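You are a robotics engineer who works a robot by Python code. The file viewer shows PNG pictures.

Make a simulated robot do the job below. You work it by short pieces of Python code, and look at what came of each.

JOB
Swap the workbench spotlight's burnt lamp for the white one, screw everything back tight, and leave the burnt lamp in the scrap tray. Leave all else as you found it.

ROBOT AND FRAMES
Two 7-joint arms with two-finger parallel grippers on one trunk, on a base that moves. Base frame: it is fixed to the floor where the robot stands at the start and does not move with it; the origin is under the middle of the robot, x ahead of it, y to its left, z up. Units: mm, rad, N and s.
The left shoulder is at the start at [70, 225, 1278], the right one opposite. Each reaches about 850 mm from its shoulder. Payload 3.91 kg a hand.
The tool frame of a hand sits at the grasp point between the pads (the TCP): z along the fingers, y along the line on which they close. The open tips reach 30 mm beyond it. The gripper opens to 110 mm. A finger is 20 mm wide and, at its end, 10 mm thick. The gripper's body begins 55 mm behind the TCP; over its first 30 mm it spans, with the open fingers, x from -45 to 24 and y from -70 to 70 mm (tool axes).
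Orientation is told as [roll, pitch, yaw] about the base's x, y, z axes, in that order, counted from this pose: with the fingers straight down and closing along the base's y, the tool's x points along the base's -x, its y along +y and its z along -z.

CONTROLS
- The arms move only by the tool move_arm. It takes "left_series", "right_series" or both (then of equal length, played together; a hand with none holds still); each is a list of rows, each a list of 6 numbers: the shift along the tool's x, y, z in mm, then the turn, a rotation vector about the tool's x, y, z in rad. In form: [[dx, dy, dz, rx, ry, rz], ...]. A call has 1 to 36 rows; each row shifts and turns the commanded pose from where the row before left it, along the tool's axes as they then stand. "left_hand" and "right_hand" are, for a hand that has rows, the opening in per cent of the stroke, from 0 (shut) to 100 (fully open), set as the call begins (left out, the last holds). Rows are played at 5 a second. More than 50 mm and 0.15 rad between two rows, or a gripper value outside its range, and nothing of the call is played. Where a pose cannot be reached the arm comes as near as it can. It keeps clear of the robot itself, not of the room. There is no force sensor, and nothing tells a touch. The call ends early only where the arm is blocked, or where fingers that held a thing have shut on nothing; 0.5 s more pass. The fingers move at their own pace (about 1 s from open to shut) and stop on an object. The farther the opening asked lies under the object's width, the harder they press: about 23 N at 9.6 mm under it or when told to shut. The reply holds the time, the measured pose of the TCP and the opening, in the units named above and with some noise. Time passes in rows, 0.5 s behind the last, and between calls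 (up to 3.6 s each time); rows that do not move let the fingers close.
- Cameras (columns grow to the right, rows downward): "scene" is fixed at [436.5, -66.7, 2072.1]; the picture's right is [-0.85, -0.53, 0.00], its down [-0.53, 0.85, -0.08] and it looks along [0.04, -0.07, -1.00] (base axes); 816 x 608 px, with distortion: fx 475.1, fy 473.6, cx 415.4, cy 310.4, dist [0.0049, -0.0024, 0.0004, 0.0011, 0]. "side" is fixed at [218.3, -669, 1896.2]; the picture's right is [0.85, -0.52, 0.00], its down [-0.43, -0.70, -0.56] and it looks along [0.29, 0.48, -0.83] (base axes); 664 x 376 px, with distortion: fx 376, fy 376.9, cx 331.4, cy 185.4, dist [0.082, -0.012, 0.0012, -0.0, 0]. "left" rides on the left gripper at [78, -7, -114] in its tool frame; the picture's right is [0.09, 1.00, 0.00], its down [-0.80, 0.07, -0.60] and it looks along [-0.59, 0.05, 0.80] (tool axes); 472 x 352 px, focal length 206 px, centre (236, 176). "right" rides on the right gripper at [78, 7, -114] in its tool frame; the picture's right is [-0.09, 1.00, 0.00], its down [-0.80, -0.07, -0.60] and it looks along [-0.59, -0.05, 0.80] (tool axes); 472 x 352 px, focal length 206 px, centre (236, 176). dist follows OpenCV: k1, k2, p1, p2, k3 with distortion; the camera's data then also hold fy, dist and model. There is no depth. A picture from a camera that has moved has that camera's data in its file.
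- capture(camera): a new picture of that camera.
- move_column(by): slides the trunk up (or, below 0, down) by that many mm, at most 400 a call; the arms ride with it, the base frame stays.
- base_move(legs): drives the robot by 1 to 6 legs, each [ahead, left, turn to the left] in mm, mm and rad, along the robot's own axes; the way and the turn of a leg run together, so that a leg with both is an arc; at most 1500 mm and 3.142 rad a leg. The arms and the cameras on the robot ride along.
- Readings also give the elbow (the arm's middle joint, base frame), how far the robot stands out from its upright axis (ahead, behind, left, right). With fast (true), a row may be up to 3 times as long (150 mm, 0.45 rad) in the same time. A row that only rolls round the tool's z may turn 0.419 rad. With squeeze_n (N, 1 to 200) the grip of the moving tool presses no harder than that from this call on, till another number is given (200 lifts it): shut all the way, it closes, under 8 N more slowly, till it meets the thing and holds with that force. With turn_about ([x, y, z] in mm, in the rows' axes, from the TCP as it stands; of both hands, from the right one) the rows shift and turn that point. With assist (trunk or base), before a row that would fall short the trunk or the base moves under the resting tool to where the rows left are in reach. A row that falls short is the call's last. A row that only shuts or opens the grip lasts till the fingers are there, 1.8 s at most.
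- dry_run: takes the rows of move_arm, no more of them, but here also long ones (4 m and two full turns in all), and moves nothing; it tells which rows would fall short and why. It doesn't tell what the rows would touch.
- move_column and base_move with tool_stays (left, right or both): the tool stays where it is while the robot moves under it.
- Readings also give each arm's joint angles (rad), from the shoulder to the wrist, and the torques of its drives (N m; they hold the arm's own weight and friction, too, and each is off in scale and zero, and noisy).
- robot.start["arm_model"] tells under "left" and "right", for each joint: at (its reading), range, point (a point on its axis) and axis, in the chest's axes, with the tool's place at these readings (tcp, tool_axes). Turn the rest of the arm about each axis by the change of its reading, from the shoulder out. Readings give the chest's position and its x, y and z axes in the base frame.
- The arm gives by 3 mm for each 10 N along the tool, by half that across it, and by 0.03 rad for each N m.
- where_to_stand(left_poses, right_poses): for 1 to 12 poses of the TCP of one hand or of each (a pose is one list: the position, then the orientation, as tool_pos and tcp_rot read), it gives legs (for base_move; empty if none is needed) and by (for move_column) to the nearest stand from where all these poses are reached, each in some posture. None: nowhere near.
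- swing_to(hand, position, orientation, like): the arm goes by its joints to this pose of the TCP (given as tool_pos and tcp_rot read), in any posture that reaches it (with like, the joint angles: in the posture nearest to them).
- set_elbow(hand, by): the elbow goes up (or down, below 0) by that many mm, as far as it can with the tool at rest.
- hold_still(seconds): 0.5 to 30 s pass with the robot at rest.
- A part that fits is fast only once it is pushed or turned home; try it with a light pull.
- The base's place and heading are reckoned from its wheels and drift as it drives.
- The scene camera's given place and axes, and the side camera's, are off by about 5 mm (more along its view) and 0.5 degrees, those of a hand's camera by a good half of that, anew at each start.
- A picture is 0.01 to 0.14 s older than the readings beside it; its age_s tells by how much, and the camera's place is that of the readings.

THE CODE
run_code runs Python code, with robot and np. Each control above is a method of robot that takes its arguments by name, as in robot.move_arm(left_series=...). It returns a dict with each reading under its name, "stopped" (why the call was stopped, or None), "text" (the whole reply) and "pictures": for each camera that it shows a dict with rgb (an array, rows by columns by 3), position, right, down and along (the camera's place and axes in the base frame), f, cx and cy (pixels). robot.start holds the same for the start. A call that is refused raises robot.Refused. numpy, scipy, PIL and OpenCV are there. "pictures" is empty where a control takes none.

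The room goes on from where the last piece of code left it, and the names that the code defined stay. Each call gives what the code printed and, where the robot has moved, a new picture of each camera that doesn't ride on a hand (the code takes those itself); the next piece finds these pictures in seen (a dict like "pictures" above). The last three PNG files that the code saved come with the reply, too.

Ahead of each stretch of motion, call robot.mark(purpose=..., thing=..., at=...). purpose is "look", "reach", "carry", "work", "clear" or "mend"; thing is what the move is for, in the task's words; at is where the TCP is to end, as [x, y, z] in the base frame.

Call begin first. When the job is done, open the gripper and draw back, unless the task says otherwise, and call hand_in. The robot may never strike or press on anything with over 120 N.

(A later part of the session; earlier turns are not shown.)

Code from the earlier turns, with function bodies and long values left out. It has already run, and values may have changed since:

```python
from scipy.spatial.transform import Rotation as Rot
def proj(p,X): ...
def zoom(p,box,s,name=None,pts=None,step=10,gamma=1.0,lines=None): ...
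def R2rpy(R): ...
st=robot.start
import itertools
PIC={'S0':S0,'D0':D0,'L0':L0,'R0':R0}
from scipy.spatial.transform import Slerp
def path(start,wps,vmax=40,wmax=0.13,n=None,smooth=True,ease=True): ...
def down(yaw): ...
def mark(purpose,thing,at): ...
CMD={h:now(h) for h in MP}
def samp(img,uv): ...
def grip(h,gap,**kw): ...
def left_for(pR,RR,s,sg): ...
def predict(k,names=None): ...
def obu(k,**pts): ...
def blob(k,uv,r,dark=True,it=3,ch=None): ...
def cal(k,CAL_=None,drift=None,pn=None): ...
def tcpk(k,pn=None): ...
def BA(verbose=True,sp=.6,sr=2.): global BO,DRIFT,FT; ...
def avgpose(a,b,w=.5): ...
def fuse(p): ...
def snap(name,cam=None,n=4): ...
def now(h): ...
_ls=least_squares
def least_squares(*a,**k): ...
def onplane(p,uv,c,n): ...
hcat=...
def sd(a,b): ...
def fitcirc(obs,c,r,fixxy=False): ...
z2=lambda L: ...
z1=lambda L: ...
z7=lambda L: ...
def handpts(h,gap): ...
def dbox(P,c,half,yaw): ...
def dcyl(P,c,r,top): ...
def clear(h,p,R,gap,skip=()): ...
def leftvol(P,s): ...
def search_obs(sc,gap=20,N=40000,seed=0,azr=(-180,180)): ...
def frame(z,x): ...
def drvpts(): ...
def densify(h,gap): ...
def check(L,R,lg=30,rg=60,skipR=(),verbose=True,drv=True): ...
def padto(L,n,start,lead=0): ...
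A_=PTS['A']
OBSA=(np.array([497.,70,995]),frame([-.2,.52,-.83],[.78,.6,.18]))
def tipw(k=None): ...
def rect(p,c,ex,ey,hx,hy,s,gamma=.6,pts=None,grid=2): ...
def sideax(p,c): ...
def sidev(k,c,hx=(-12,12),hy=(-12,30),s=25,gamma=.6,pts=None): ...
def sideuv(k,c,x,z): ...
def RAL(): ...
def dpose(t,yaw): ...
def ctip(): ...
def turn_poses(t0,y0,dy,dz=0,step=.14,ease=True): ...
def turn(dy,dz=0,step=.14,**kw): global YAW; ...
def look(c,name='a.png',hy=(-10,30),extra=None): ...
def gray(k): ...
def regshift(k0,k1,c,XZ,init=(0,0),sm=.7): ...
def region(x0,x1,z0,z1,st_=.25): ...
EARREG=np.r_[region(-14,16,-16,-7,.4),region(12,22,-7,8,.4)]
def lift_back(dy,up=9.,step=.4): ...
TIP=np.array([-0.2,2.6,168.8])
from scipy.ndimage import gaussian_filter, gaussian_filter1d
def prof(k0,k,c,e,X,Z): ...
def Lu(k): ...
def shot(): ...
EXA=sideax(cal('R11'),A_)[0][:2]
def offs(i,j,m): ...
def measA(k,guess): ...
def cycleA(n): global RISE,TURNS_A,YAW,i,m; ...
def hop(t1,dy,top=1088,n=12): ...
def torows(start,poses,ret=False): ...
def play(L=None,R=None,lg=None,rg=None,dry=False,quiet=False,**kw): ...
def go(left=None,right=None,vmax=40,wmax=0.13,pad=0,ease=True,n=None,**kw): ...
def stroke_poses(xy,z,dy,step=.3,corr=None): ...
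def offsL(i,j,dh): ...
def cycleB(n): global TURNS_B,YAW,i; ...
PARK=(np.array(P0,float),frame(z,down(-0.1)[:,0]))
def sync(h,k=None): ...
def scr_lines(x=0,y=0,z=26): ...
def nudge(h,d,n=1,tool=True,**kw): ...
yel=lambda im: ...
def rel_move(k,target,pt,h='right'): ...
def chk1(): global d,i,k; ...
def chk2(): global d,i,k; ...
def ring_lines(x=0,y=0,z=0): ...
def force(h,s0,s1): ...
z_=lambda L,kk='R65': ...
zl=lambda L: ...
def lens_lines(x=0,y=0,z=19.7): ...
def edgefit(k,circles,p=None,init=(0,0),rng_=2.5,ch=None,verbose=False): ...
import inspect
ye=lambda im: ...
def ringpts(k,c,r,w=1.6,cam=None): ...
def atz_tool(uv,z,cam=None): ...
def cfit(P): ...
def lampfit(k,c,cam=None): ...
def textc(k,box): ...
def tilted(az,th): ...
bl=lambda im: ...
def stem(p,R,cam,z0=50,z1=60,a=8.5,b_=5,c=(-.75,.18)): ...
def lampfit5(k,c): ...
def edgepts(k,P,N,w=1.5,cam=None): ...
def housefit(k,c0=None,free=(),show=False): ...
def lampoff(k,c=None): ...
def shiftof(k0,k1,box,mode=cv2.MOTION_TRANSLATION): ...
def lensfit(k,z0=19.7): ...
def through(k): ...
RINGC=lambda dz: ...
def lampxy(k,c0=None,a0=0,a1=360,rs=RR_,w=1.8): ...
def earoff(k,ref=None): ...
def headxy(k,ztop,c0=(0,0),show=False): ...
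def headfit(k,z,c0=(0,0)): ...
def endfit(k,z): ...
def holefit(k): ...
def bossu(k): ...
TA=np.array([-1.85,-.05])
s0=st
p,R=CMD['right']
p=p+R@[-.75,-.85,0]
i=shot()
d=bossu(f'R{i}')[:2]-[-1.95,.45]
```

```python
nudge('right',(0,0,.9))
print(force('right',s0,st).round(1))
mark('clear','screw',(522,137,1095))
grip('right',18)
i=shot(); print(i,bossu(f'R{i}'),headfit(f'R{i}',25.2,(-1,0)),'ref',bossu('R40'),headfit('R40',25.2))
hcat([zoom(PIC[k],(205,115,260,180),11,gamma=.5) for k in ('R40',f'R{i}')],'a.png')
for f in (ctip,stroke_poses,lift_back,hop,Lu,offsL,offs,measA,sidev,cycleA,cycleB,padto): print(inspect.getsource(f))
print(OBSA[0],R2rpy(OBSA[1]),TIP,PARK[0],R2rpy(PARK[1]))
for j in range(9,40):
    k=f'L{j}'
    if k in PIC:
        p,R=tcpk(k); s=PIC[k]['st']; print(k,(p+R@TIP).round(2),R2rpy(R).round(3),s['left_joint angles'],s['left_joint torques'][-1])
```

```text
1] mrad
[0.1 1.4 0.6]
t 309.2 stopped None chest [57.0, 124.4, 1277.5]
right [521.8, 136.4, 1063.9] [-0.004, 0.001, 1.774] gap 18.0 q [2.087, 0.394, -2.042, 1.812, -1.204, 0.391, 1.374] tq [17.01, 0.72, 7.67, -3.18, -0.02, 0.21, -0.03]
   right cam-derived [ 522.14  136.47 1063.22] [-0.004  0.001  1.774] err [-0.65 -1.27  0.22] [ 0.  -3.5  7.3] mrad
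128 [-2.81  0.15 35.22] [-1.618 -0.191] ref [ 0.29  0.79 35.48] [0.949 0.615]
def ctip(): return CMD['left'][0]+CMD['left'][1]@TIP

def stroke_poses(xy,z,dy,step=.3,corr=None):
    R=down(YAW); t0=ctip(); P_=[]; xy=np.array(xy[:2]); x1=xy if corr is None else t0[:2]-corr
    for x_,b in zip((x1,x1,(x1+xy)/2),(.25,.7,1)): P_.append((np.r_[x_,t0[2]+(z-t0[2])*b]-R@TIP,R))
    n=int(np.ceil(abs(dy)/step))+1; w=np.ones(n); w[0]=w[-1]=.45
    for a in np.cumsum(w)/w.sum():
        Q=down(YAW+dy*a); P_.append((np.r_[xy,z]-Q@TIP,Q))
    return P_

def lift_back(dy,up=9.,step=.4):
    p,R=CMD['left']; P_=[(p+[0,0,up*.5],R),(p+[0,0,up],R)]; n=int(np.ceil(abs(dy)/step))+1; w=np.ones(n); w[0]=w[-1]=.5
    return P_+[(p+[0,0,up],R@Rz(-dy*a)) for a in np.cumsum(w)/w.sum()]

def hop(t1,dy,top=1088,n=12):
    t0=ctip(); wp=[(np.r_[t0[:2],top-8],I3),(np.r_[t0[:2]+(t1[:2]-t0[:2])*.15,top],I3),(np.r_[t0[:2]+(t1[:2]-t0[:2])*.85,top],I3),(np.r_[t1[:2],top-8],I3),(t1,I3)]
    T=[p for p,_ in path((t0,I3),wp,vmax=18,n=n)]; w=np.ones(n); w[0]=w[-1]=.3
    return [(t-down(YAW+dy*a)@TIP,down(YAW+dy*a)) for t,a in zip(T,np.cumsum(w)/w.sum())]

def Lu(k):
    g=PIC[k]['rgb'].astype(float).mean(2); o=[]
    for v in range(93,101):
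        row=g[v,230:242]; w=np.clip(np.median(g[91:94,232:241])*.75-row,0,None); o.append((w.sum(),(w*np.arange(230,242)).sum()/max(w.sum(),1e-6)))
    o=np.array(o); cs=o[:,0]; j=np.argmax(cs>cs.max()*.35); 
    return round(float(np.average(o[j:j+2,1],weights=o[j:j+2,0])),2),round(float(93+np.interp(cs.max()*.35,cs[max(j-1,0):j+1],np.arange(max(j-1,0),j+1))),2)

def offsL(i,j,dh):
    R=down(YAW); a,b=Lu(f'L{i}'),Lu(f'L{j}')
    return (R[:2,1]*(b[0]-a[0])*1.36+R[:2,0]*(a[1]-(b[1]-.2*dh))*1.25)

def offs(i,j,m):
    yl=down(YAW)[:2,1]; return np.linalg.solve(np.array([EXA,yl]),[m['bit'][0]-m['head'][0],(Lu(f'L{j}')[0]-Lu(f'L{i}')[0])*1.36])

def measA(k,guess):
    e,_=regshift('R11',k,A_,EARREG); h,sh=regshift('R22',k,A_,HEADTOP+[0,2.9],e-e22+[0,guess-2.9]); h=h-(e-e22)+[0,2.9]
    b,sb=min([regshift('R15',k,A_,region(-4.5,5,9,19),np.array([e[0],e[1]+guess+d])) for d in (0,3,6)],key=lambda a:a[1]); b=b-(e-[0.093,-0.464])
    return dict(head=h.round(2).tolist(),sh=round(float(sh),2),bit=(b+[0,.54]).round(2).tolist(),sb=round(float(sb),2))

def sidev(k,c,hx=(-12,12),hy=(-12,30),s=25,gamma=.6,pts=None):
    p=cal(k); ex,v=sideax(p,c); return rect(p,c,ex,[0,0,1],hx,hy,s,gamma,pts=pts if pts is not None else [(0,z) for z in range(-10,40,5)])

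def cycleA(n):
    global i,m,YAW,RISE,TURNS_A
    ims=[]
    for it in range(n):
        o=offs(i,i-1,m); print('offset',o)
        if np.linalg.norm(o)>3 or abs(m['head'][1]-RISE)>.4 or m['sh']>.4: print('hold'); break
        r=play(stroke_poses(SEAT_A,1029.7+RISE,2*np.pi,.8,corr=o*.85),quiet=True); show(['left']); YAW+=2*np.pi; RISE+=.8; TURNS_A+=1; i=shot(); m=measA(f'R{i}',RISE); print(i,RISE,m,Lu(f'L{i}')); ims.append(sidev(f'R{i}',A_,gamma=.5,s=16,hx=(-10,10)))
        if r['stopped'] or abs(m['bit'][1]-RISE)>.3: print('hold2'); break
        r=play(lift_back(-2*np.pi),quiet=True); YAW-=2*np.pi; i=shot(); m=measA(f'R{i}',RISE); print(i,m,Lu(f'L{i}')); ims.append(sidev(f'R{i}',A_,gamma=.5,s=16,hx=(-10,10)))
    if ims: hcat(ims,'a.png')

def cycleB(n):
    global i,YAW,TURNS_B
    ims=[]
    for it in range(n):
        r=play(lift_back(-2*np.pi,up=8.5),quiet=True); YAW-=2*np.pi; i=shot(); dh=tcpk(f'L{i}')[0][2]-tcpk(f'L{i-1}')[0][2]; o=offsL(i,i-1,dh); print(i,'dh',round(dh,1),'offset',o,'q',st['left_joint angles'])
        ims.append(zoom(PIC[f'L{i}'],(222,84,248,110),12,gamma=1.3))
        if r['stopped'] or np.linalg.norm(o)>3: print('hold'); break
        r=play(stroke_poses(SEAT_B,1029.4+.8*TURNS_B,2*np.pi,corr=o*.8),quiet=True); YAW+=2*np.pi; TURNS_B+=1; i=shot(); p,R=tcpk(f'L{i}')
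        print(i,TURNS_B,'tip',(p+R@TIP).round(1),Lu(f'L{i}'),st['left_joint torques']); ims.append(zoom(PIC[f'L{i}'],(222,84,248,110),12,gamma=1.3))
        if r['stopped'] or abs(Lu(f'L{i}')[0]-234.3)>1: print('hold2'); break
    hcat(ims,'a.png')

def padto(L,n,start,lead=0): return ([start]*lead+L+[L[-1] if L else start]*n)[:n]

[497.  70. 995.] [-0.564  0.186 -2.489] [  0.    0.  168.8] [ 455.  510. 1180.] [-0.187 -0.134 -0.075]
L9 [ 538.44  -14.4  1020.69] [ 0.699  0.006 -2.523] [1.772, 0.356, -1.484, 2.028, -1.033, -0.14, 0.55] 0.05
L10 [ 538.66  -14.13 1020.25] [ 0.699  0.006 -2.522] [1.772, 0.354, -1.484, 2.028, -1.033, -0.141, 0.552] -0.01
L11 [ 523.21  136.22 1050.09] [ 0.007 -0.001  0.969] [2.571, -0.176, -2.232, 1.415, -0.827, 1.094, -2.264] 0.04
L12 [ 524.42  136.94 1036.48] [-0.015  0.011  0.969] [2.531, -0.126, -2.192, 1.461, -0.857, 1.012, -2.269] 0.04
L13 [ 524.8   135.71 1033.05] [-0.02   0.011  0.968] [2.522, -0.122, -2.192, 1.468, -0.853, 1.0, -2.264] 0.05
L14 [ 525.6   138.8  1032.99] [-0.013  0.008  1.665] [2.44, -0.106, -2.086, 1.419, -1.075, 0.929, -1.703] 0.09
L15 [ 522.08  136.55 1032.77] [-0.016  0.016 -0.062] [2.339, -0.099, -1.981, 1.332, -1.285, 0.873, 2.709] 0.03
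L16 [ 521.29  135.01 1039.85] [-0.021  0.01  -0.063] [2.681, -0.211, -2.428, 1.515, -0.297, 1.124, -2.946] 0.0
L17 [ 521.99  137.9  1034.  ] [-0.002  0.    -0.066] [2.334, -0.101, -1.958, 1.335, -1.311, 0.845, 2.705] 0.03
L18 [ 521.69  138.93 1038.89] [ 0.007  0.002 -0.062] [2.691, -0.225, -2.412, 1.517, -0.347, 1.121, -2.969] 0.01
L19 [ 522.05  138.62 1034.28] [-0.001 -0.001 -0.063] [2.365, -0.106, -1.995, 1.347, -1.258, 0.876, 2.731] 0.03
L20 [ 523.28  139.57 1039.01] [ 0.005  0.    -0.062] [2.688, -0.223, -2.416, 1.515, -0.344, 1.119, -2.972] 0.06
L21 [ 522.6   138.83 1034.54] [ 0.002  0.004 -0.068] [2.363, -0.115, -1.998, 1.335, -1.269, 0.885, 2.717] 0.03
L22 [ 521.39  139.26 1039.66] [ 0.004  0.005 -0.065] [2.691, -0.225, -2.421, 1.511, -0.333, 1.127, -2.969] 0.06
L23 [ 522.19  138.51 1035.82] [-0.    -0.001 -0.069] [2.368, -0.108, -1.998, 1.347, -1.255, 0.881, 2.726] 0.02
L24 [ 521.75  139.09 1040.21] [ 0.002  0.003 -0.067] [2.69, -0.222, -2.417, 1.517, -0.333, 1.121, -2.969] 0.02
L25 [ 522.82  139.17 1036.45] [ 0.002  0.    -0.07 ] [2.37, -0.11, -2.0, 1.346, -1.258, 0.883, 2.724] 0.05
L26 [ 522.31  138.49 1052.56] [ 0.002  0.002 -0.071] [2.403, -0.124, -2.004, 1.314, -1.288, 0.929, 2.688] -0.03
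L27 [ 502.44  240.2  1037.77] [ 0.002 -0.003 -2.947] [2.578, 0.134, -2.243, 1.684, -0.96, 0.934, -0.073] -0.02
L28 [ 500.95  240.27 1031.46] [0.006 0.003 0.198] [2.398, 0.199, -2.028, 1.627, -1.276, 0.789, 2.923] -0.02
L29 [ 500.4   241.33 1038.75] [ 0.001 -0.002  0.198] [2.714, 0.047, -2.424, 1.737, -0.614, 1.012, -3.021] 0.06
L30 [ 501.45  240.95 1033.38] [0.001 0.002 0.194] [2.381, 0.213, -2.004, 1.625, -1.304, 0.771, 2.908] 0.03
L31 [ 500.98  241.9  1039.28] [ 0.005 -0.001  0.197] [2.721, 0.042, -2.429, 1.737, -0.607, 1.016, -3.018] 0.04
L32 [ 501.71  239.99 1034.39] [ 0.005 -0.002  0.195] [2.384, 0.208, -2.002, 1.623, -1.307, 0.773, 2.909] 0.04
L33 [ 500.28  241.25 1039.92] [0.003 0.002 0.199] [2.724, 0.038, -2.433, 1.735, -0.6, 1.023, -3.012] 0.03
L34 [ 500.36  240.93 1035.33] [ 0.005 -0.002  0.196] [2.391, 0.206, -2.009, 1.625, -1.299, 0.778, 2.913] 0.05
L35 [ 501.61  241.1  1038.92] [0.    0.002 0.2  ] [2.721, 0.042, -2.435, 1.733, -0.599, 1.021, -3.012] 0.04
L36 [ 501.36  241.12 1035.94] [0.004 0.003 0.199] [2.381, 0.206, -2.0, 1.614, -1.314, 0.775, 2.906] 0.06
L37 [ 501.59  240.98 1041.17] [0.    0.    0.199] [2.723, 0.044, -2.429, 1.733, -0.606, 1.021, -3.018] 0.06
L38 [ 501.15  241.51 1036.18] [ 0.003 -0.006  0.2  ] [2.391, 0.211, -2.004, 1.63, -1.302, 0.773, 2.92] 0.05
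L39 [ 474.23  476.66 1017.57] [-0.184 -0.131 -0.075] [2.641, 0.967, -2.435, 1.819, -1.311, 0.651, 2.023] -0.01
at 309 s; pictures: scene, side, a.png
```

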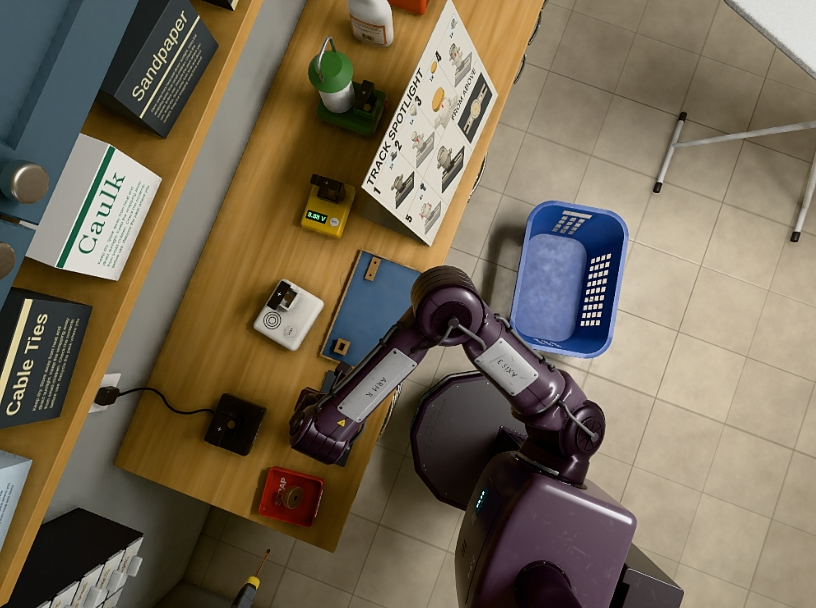

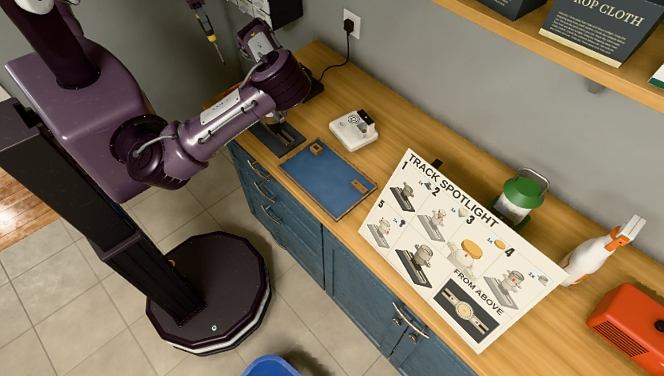

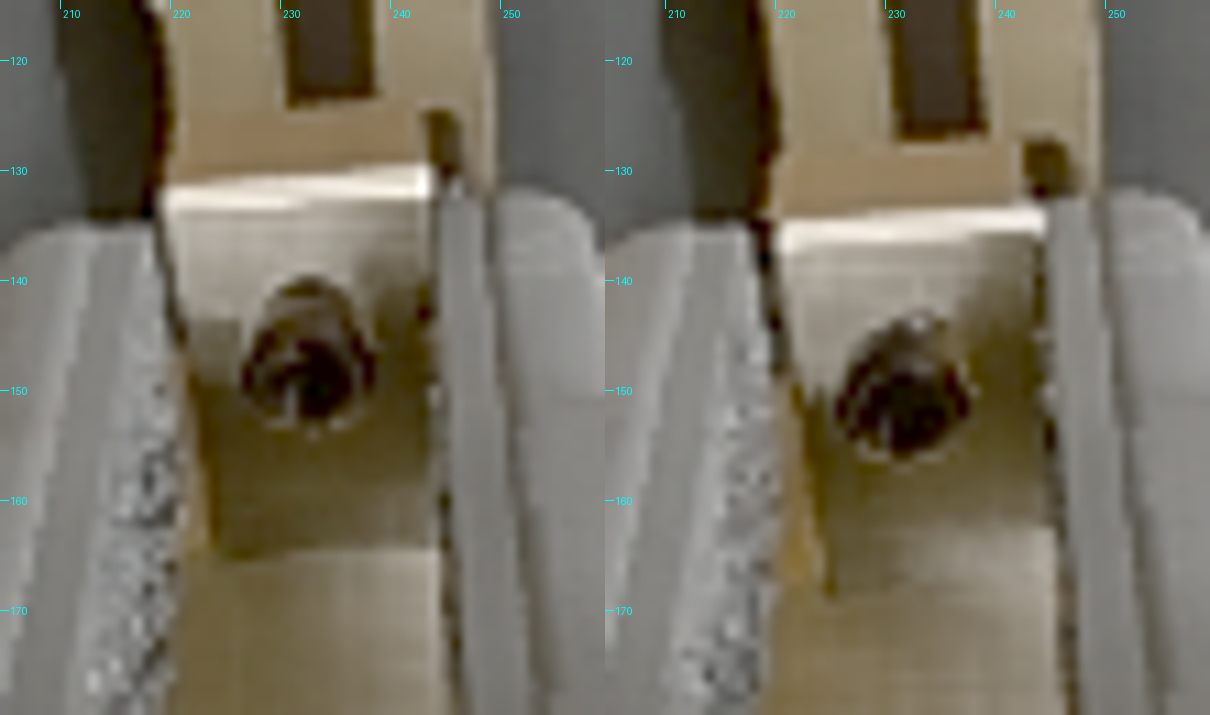

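```python
print(PIC['R11']['st']['right_finger_gap'],PIC['R11']['st']['right_joint angles'],tcpk('R11')[0],tcpk('R26')[0])
p0,R0=CMD['right']
mid=Slerp([0,1],Rot.from_matrix([R0,OBSA[1]]))
PR=[(p0+[0,0,4],R0)]+path((p0+[0,0,4],R0),[(p0+[0,-2,24],R0),(np.array([521,105,1088.]),mid(.12).as_matrix()),(np.array([503,68,1035.]),mid(.85).as_matrix()),OBSA],vmax=22,wmax=.13)
YAW=-0.065; RL0=CMD['left'][1]; t0=ctip()
T=path((t0,RL0),[(np.array([485,400,1085.]),down(YAW)),(np.array([500,270,1096.]),down(YAW)),(np.array([521,143,1094.]),down(YAW)),(np.array([521.9,139.5,1075.]),down(YAW)),(np.array([521.9,139.5,1049.]),down(YAW))],vmax=22)
PL=[(t-R@TIP,R) for t,R in T]
n=max(len(PR),len(PL)+7); print(len(PR),len(PL),n)
PL_=padto(PL,n,CMD['left'],lead=n-len(PL)); PR_=padto(PR,n,CMD['right'])
o=check(PL_,PR_,rg=18)
print([t.round().tolist() for t,R in T])
ok=play(L=PL_,R=PR_,dry=True)
```

```text
60.1 [1.724, 1.026, -1.95, 1.967, -0.887, 0.396, -1.082] [495.888  72.089 995.089] [495.454  72.768 994.635]
21 21 28
hand-hand [264, 265, 270, 285, 291, 293, 295, 290, 279, 266, 256, 250, 244, 241, 230, 220, 207, 197, 189, 180, 167, 151, 137, 124, 112, 94, 80, 74]
driver-right [301, 302, 308, 317, 322, 321, 320, 313, 299, 282, 269, 258, 248, 240, 228, 211, 195, 180, 162, 144, 125, 106, 86, 69, 55, 50, 50, 50]
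driver-room [75, 75, 75, 75, 75, 75, 75, 77, 84, 96, 110, 125, 135, 133, 114, 97, 82, 69, 51, 34, 24, 24, 23, 23, 21, 14, 14, 14]
left-room [210, 210, 210, 210, 210, 210, 210, 214, 222, 235, 230, 221, 211, 200, 188, 179, 172, 167, 165, 163, 163, 163, 162, 162, 158, 140, 124, 117]
right-room [2, 9, 15, 23, 24, 22, 19, 17, 14, 12, 12, 14, 19, 20, 21, 23, 26, 29, 36, 37, 31, 31, 31, 31, 31, 31, 31, 31]
[[475.0, 472.0, 1021.0], [477.0, 460.0, 1031.0], [479.0, 444.0, 1045.0], [481.0, 428.0, 1060.0], [483.0, 412.0, 1074.0], [486.0, 395.0, 1084.0], [488.0, 374.0, 1087.0], [490.0, 353.0, 1089.0], [493.0, 332.0, 1091.0], [495.0, 311.0, 1093.0], [498.0, 290.0, 1094.0], [500.0, 269.0, 1096.0], [504.0, 248.0, 1096.0], [507.0, 227.0, 1095.0], [511.0, 206.0, 1095.0], [514.0, 185.0, 1095.0], [518.0, 164.0, 1094.0], [521.0, 146.0, 1090.0], [522.0, 140.0, 1072.0], [522.0, 140.0, 1056.0], [522.0, 140.0, 1049.0]]
28 every row is in reach
at 309 s; pictures: scene, side
```

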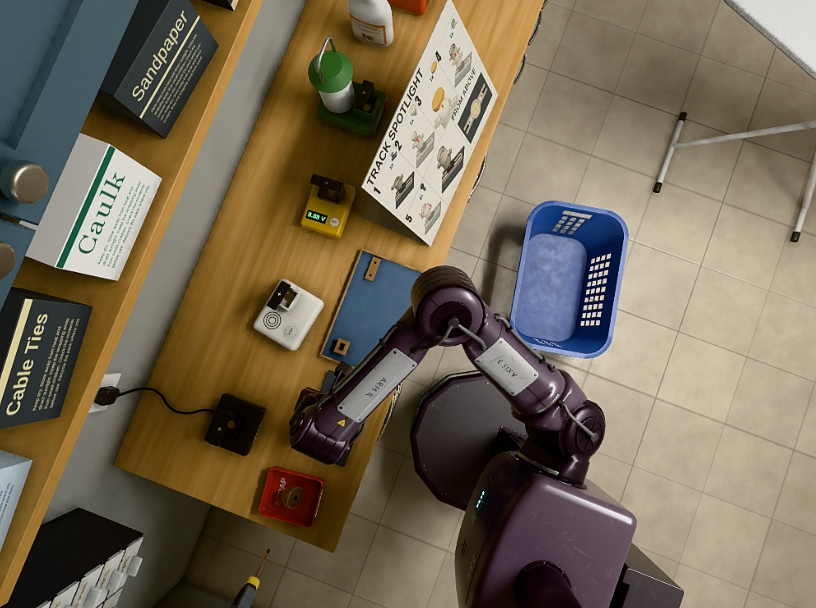

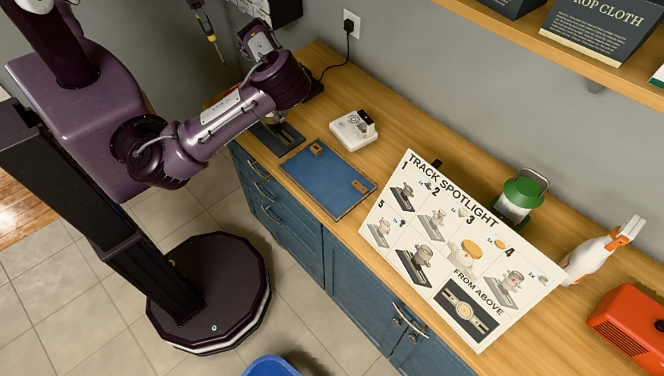

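```python
print(proj(cal('R11'),A_))
PR=[(p0+[0,0,4],R0)]+path((p0+[0,0,4],R0),[(p0+[0,-2,24],R0),(np.array([521,100,1088.]),mid(.12).as_matrix()),(np.array([503,62,1042.]),mid(.8).as_matrix()),OBSA],vmax=22,wmax=.13)
n=max(len(PR),len(PL)+6); PL_=padto(PL,n,CMD['left'],lead=n-len(PL)); PR_=padto(PR,n,CMD['right'])
o=check(PL_,PR_,rg=18,verbose=False); print(o[3:].min(0))
mark('reach','screw',PL[-1][0])
play(L=PL_,R=PR_)
i=shot(); p,R=tcpk(f'L{i}'); print(i,'tip',(p+R@TIP).round(2),Lu(f'L{i}'))
m=measA(f'R{i}',4.05); print(m, measA('R26',4.05))
hcat([sidev(k,A_,gamma=.5,s=20,hx=(-12,12)) for k in ('R11','R25','R26',f'R{i}')],'a.png')
hcat([zoom(PIC[k],(215,70,255,115),14,gamma=1.0) for k in ('L25','L26',f'L{i}')],'b.png')
```

```text
[[114.404  52.861]]
[ 74.045  49.897  13.8   116.8    17.809]
t 315.7 stopped None chest [58.2, 120.3, 1277.3]
left [521.8, 141.0, 1218.0] [0.003, 0.001, -0.069] gap 29.5 q [2.433, -0.115, -2.04, 1.36, -1.204, 0.948, 2.749] tq [14.98, 6.89, 4.32, -7.35, -0.1, 0.1, -0.05]
right [497.0, 70.6, 993.8] [-0.572, 0.186, -2.488] gap 18.0 q [1.873, 1.004, -2.138, 1.977, -0.778, 0.442, -1.042] tq [14.83, -0.67, 8.4, -0.19, 0.85, 0.54, -0.03]
   left cam-derived [ 521.66  140.61 1217.95] [ 0.002 -0.    -0.069] err [-0.21  1.15  0.12] [ 2.8  0.3 -4.1] mrad
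   right cam-derived [496.67  70.1  993.42] [-0.571  0.185 -2.489] err [-0.35  0.09 -1.58] [4.8 5.6 1.4] mrad
129 tip [ 521.69  141.   1049.15] (233.03, 93.0)
{'head': [0.64, 2.79], 'sh': 0.3, 'bit': [0.7, 15.32], 'sb': 0.31} {'head': [-0.04, 4.06], 'sh': 0.23, 'bit': [-0.39, 20.17], 'sb': 0.3}
at 316 s; pictures: scene, side, a.png, b.png
```

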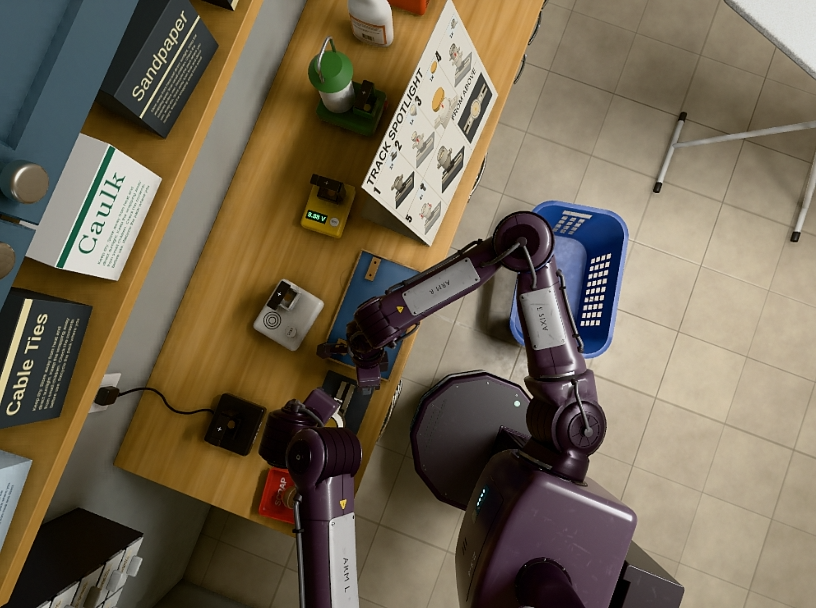

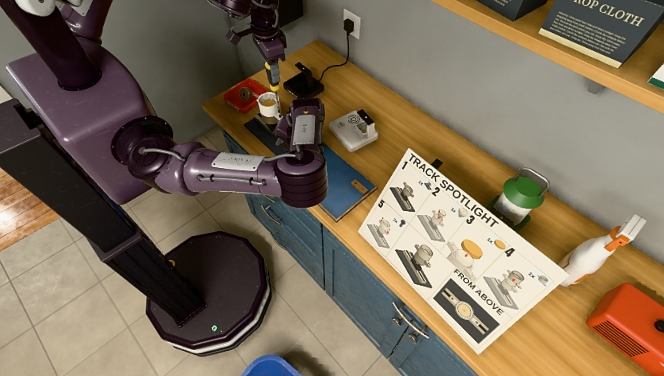

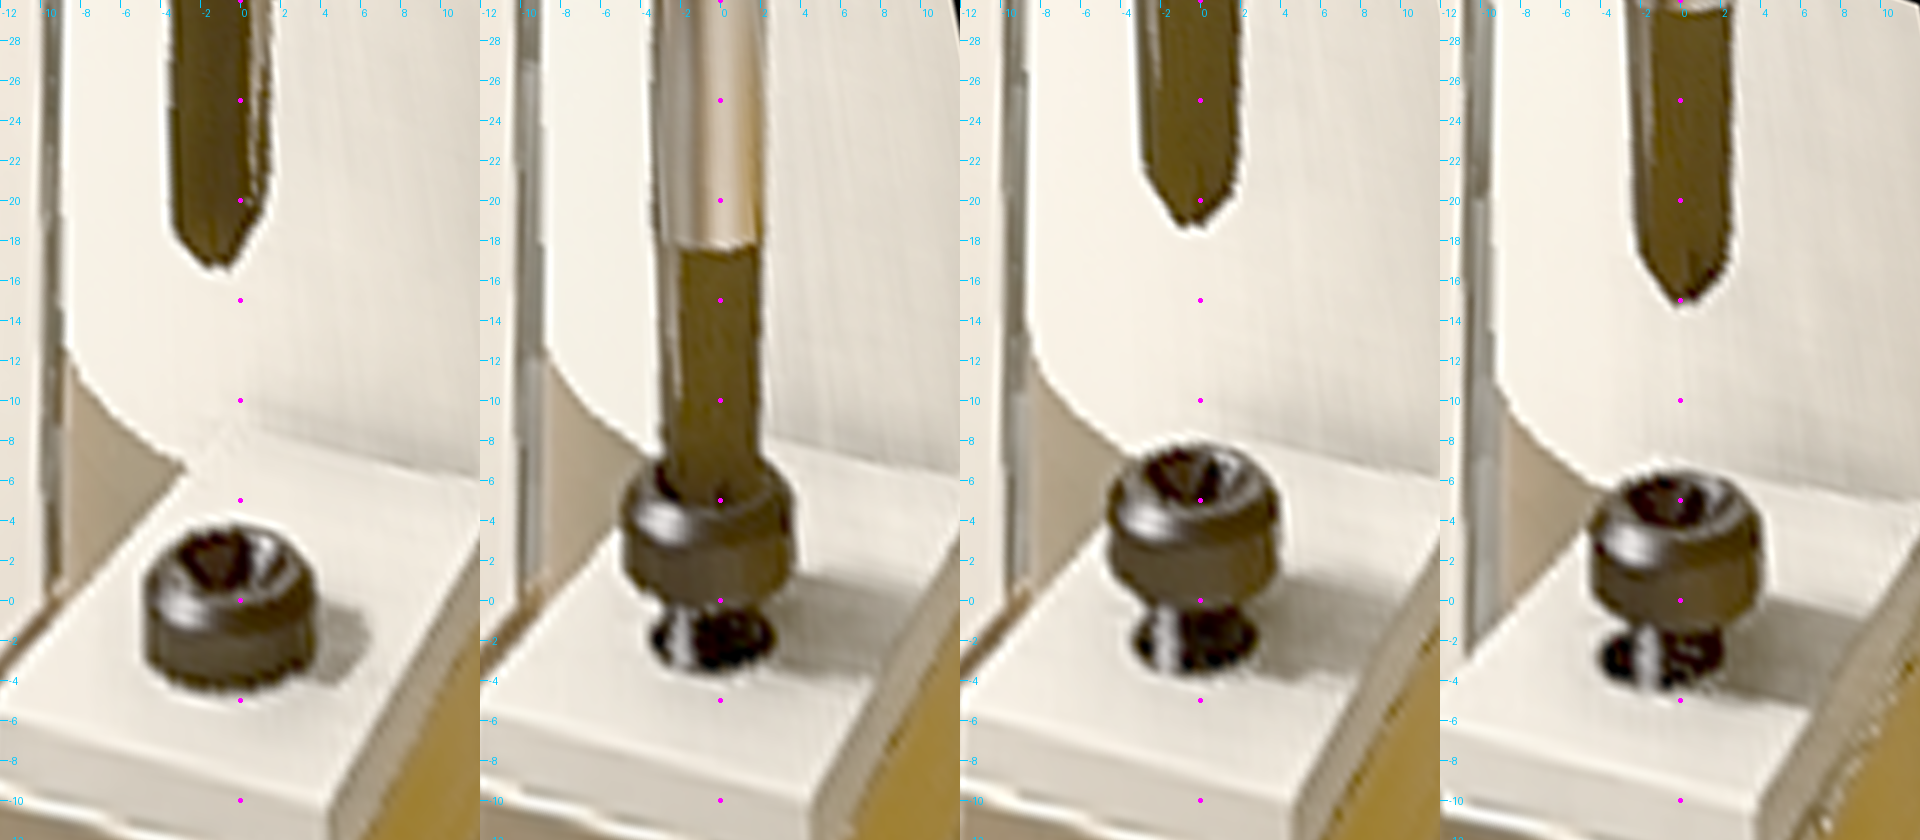

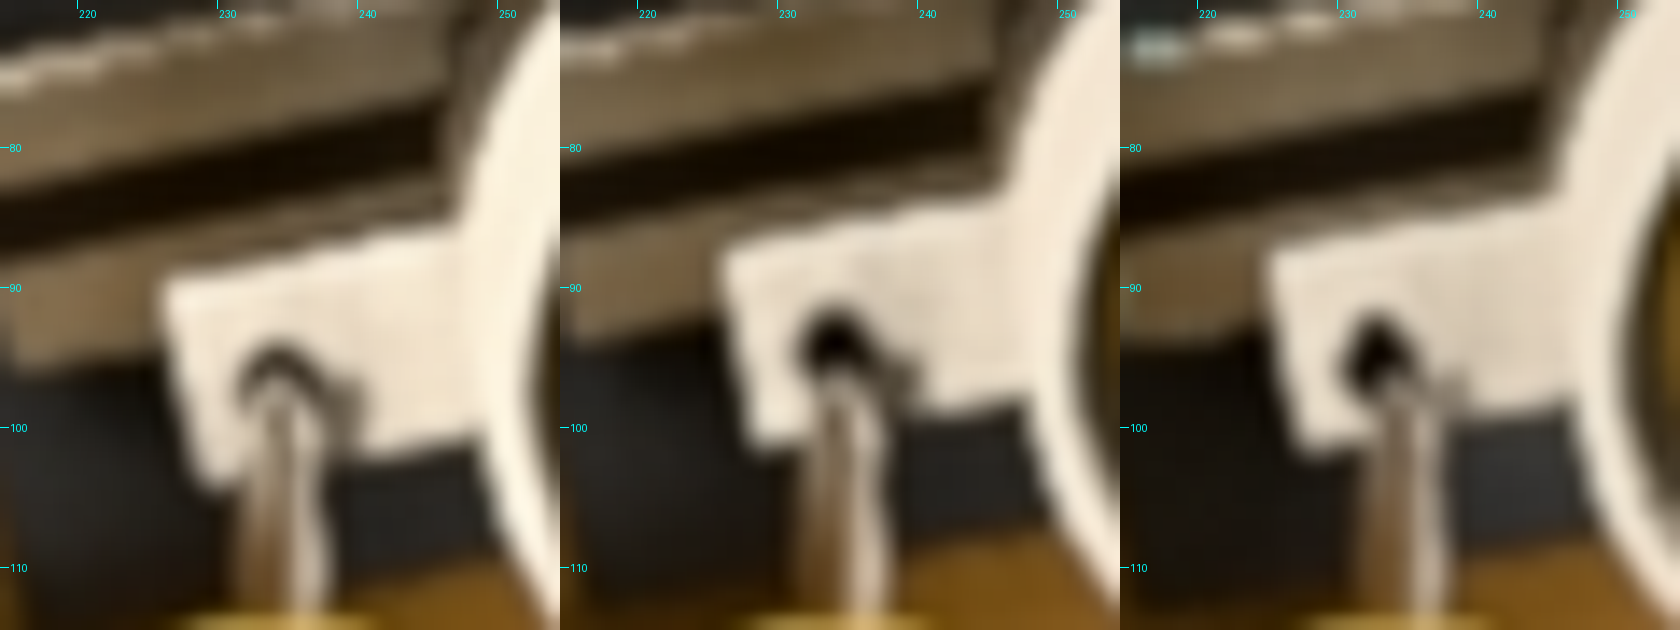

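```python
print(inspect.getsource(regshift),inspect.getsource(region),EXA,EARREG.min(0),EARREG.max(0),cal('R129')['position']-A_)
print(regshift('R11','R129',A_,EARREG),regshift('R11','R26',A_,EARREG))
hcat([sidev(k,A_,gamma=.5,s=14,hx=(-28,22),hy=(-30,22)) for k in ('R26','R129')],'c.png')
yl=down(YAW)[:2,1]; o=np.linalg.solve(np.array([EXA,yl]),[m['bit'][0]-m['head'][0],(234.3-232.9)*1.4]); print('bit - head',o)
```

```text
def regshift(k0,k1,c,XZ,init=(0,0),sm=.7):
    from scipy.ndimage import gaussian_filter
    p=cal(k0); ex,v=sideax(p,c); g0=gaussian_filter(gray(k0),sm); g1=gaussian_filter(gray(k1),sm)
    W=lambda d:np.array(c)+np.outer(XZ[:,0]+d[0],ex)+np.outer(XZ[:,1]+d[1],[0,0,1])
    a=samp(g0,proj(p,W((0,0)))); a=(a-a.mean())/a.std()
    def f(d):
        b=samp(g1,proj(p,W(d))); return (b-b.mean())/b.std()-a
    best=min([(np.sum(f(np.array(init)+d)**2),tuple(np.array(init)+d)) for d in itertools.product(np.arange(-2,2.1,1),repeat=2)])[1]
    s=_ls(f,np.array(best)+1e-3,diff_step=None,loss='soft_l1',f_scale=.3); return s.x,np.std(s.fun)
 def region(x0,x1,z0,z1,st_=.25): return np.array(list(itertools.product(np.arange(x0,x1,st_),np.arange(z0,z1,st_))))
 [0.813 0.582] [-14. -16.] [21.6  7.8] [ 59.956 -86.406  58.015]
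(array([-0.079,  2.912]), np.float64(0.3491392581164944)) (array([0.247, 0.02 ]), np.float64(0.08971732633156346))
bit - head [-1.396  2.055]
at 316 s; pictures: c.png
```

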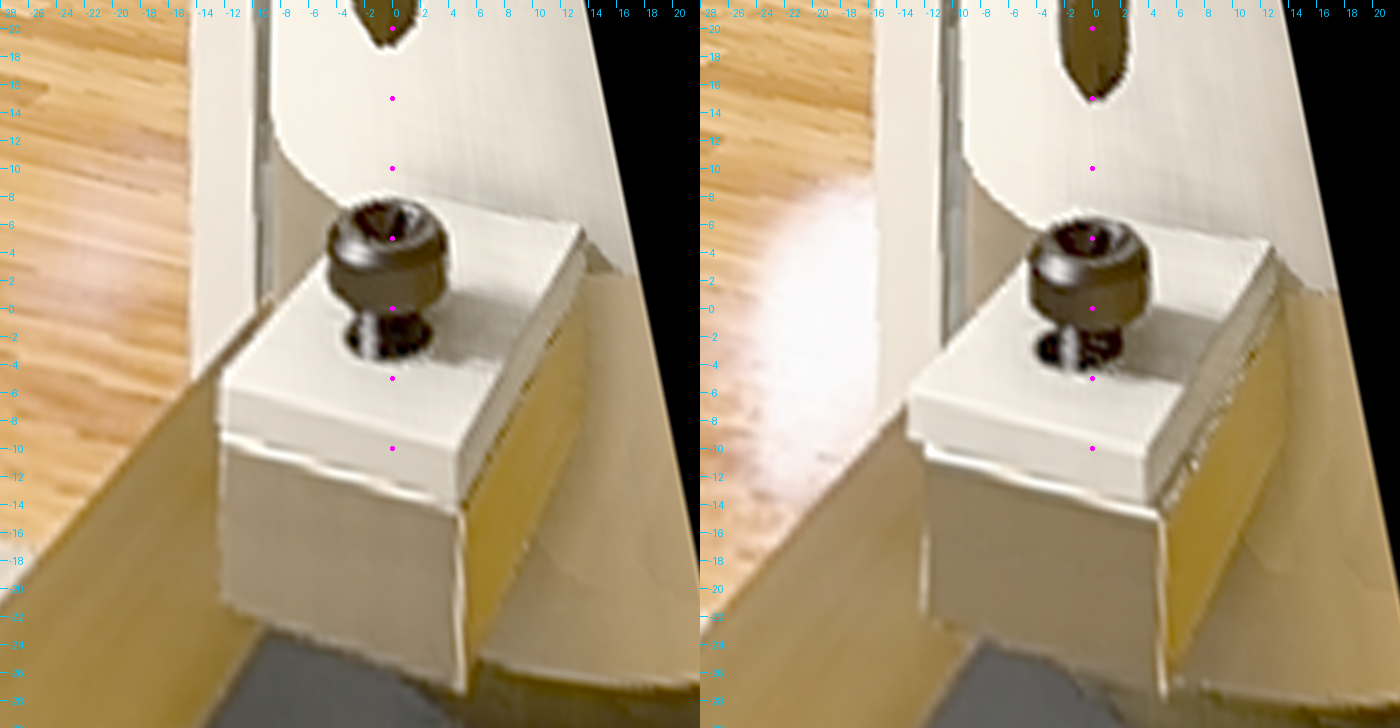

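```python
def reg2(k0,k1,c,XZ,init=(0,0),sm=.7,rng=2):
    p0_,p1_=cal(k0),cal(k1); ex,v=sideax(p0_,c); g0=gaussian_filter(gray(k0),sm); g1=gaussian_filter(gray(k1),sm)
    W=lambda d:np.array(c)+np.outer(XZ[:,0]+d[0],ex)+np.outer(XZ[:,1]+d[1],[0,0,1])
    a=samp(g0,proj(p0_,W((0,0)))); a=(a-a.mean())/a.std()
    def f(d):
        b=samp(g1,proj(p1_,W(d))); return (b-b.mean())/b.std()-a
    best=min([(np.sum(f(np.array(init)+d)**2),tuple(np.array(init)+d)) for d in itertools.product(np.arange(-rng,rng+.1,1),repeat=2)])[1]
    s=_ls(f,np.array(best)+1e-3,diff_step=None,loss='soft_l1',f_scale=.3); return s.x,np.std(s.fun)
BOSSREG=np.array([p for p in region(-14,13,-30,-14,.4) if p[1]<-12.5-(p[0]+12)*.31 or p[0]>6])
EAR2=np.array([p for p in region(-14,6,-12,-3,.3) if -7.6-(p[0]+12)*.29<p[1]<-4.2-(p[0]+12)*.25]+[p for p in region(9,15,0,8,.3)])
HEAD2=np.array([p for p in region(-5.5,5,-.5,5.2) if abs(p[0]+.4)>2.9 or p[1]<3.5]); BIT2=region(-4.5,4,11,21)
def measA2(k,gh,gb):
    e,se=reg2('R25',k,A_,BOSSREG); h,sh=reg2('R25',k,A_,HEAD2,e+[0,gh-4.05]); b,sb=reg2('R25',k,A_,BIT2,e+[0,gb-4.05],rng=3); r,sr=reg2('R25',k,A_,EAR2,e)
    return dict(head=(h-e+[0,4.05]).round(2).tolist(),bit=(b-e+[0,4.05]).round(2).tolist(),ear=(r-e).round(2).tolist(),s=np.round([se,sh,sb,sr],2).tolist())
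for k,gh,gb in (('R15',.5,.5),('R19',2.1,2.1),('R129',3.7,15.5)): print(k,measA2(k,gh,gb))
t0=ctip(); R=down(YAW); x1=t0[:2]-o*.85
mark('work','screw',np.r_[x1,1205])
sL0=st
play(L=[(np.r_[x1,z]-R@TIP,R) for z in (1045,1040.5,1036.5,1034.8)])
i=shot(); p,R=tcpk(f'L{i}'); print(i,'tip',(p+R@TIP).round(2),Lu(f'L{i}'),force('left',sL0,st).round(1)); m=measA2(f'R{i}',3.7,4); print(m)
hcat([sidev(k,A_,gamma=.5,s=20,hx=(-14,14),hy=(-16,22)) for k in ('R25','R129',f'R{i}')],'a.png')
hcat([zoom(PIC[k],(215,70,255,115),14,gamma=1.0) for k in ('L25',f'L{i}')],'b.png')
```

```text
R15 {'head': [0.27, 0.9], 'bit': [0.25, 0.81], 'ear': [0.1, 0.2], 's': [0.18, 0.46, 0.15, 0.16]}
R19 {'head': [0.22, 2.31], 'bit': [0.12, 2.44], 'ear': [-0.01, 0.19], 's': [0.19, 0.36, 0.07, 0.1]}
R129 {'head': [-0.61, 4.49], 'bit': [-0.44, 17.53], 'ear': [-1.62, 0.31], 's': [0.45, 0.17, 0.2, 0.52]}
t 316.8 stopped None chest [57.8, 120.0, 1277.4]
left [523.7, 138.8, 1205.0] [0.001, 0.001, -0.069] gap 29.5 q [2.402, -0.113, -2.037, 1.367, -1.194, 0.916, 2.763] tq [13.69, 6.58, 3.69, -6.95, -0.05, -0.15, -0.05]
   left cam-derived [ 523.6   138.36 1205.07] [-0.     0.001 -0.069] err [0.43 0.69 1.44] [ 0.1  1.3 -4.3] mrad
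130 tip [ 523.45  138.3  1036.27] (234.44, 94.25) [-1.3 -0.1  3.1]
{'head': [-0.61, 4.39], 'bit': [-0.55, 4.33], 'ear': [-1.63, 0.16], 's': [0.49, 0.21, 0.11, 0.46]}
at 317 s; pictures: scene, side, a.png, b.png
```

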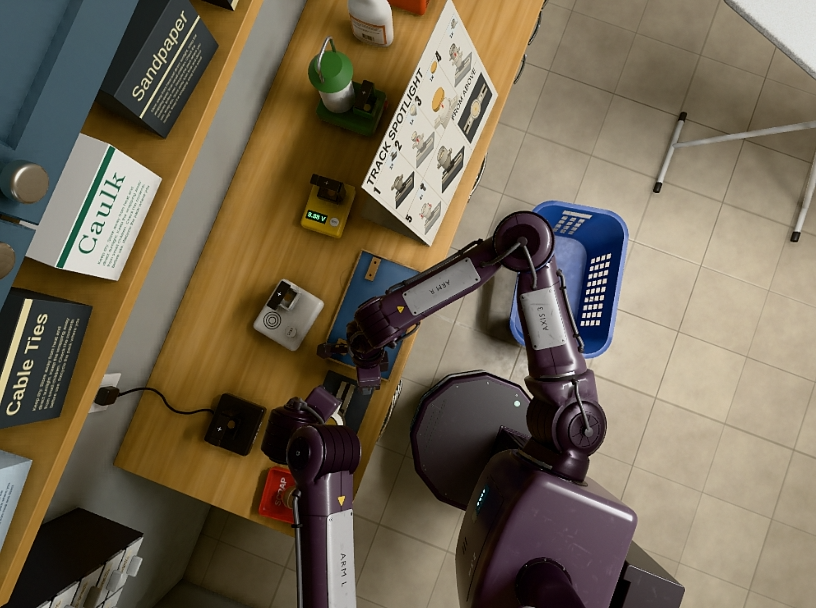

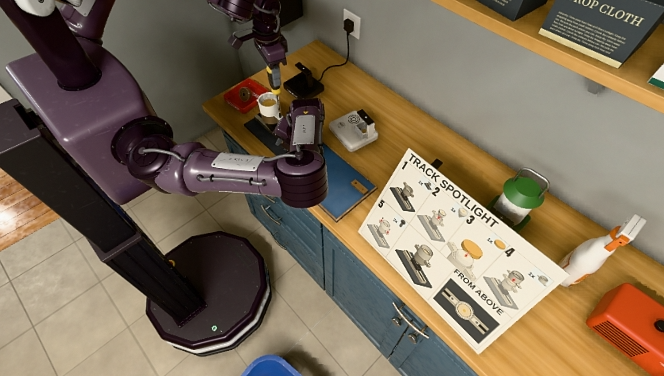

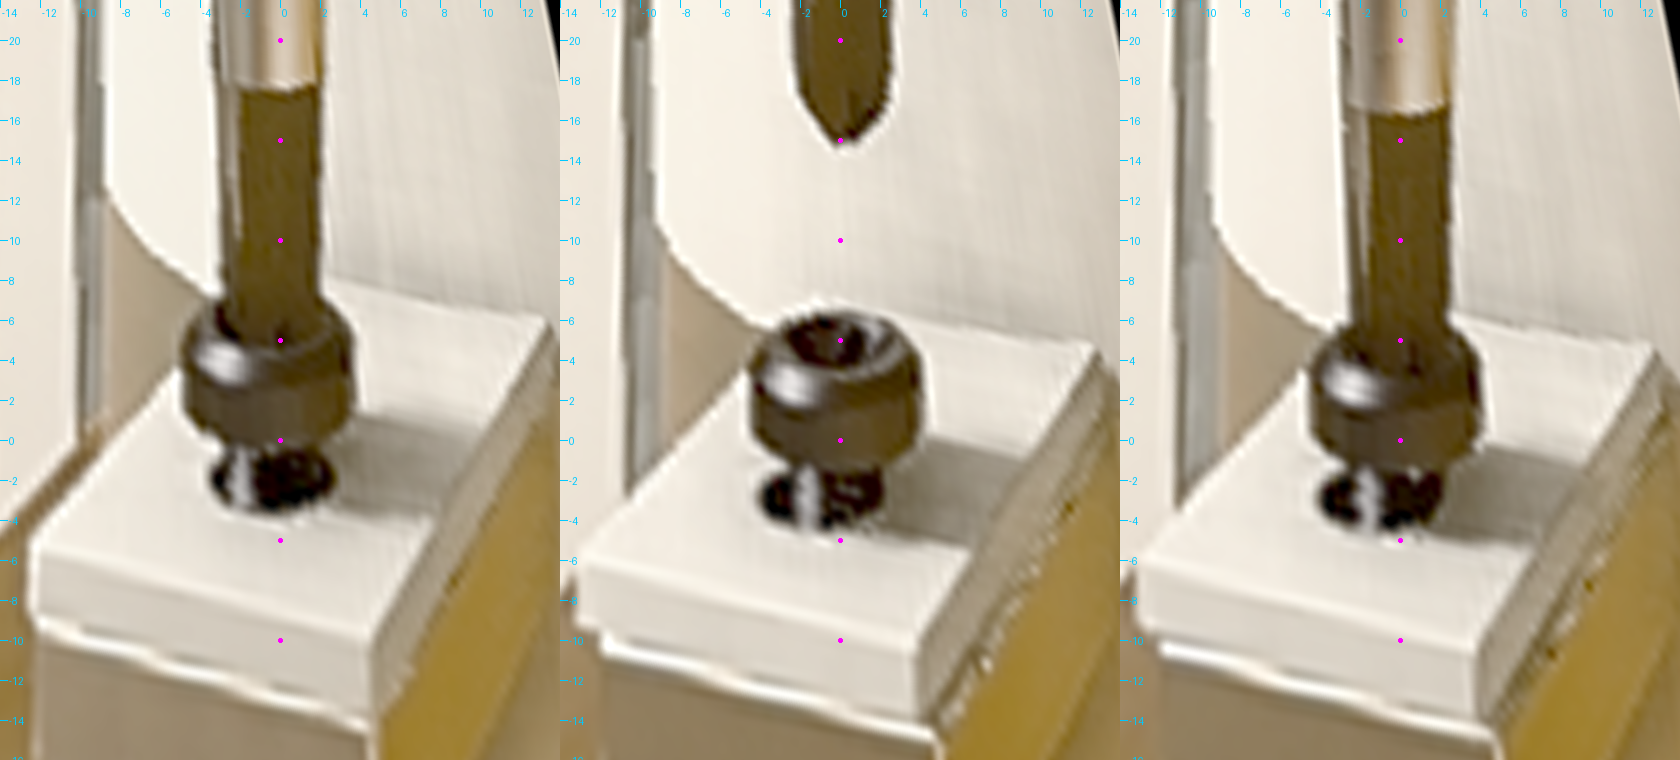

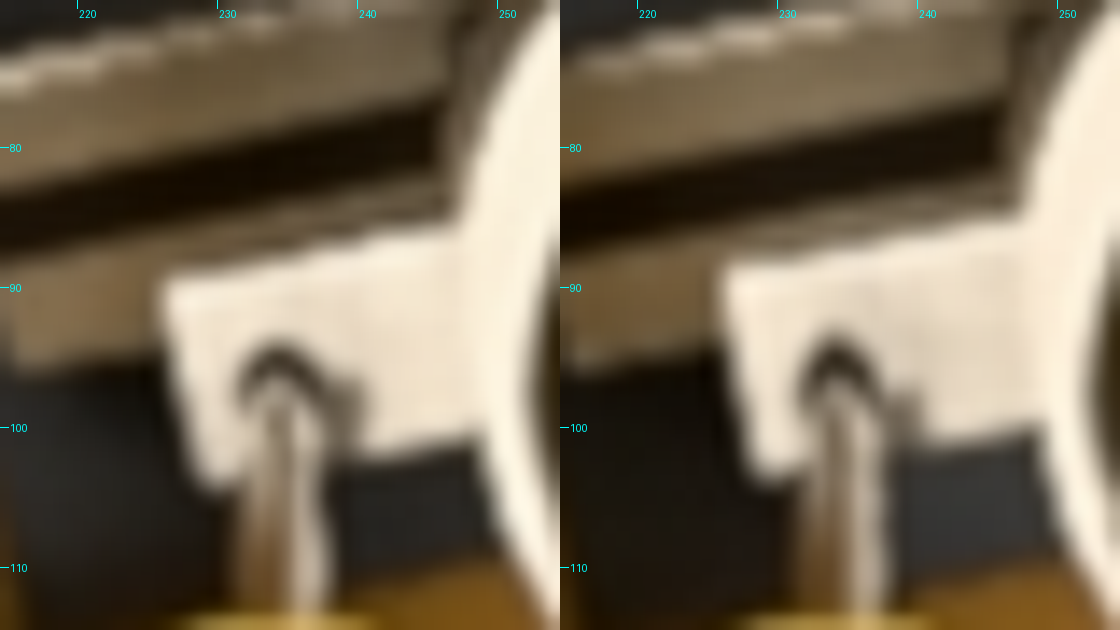

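```python
REFK='R130'
def measA2(k,gh,gb):
    e,se=regshift(REFK,k,A_,BOSSREG+[0,-1]); h,sh=regshift(REFK,k,A_,HEAD2+[.4,-1.1],e+[0,gh-4.05]); b,sb=min([regshift(REFK,k,A_,BIT2+[.4,-1.1],e+[0,gb-4.05+d]) for d in (0,3)],key=lambda a:a[1]); r,sr=regshift(REFK,k,A_,EAR2+[-.8,-1],e)
    return dict(head=(h-e+[0,4.05]).round(2).tolist(),bit=(b-e+[0,4.05]).round(2).tolist(),ear=(r-e).round(2).tolist(),s=np.round([se,sh,sb,sr],2).tolist())
def rolls(dy,step=.3):
    p,R=CMD['left']; n=int(np.ceil(abs(dy)/step))+1; w=np.ones(n); w[0]=w[-1]=.45
    return np.cumsum(w)/w.sum()*dy
def turn(xy,zs,dy,step=.3,x1=None,**kw):
    global YAW
    R=down(YAW); xy=np.array(xy[:2]); x1=xy if x1 is None else x1
    P_=[(np.r_[x1 if j<len(zs)-1 else (x1+xy)/2,z]-R@TIP,R) for j,z in enumerate(zs)]
    P_+=[(np.r_[xy,zs[-1]]-R@TIP,down(YAW+a)) for a in rolls(dy,step)]
    r=play(P_,**kw); YAW+=dy; return r
def lstat(i):
    p,R=tcpk(f'L{i}'); e=Rot.from_matrix(R@CMD['left'][1].T).as_rotvec()
    print(i,'tip',(p+R@TIP).round(2),'cmd',ctip().round(2),'Lu',Lu(f'L{i}'),'rot err',(e*1000).round(1),'F',force('left',sL0,st).round(1),'q7',st['left_joint angles'][-1],'tq',st['left_joint torques'][-3:],'gap',st['left_finger_gap'],'stopped',st['stopped']); return p+R@TIP,e
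XA=np.array([522.5,138.7])
r=turn(XA,[1033.5],-2*np.pi,x1=ctip()[:2],quiet=True); TA_=1
i=shot(); lstat(i); m=measA2(f'R{i}',3.3,3.3); print(m)
hcat([sidev(k,A_,gamma=.5,s=20,hx=(-14,14),hy=(-16,22)) for k in ('R130',f'R{i}')],'a.png')
```

```text
131 tip [ 521.77  138.91 1036.06] cmd [ 522.61  138.65 1033.53] Lu (234.61, 94.57) rot err [-6.2  3.4 -1.1] F [-0.8 -2.5  4.9] q7 -2.925 tq [-0.13, 0.25, -0.03] gap 29.5 stopped None
{'head': [0.06, 3.32], 'bit': [-0.23, 3.31], 'ear': [0.0, 0.03], 's': [0.19, 0.28, 0.07, 0.13]}
at 322 s; pictures: scene, side, a.png
```

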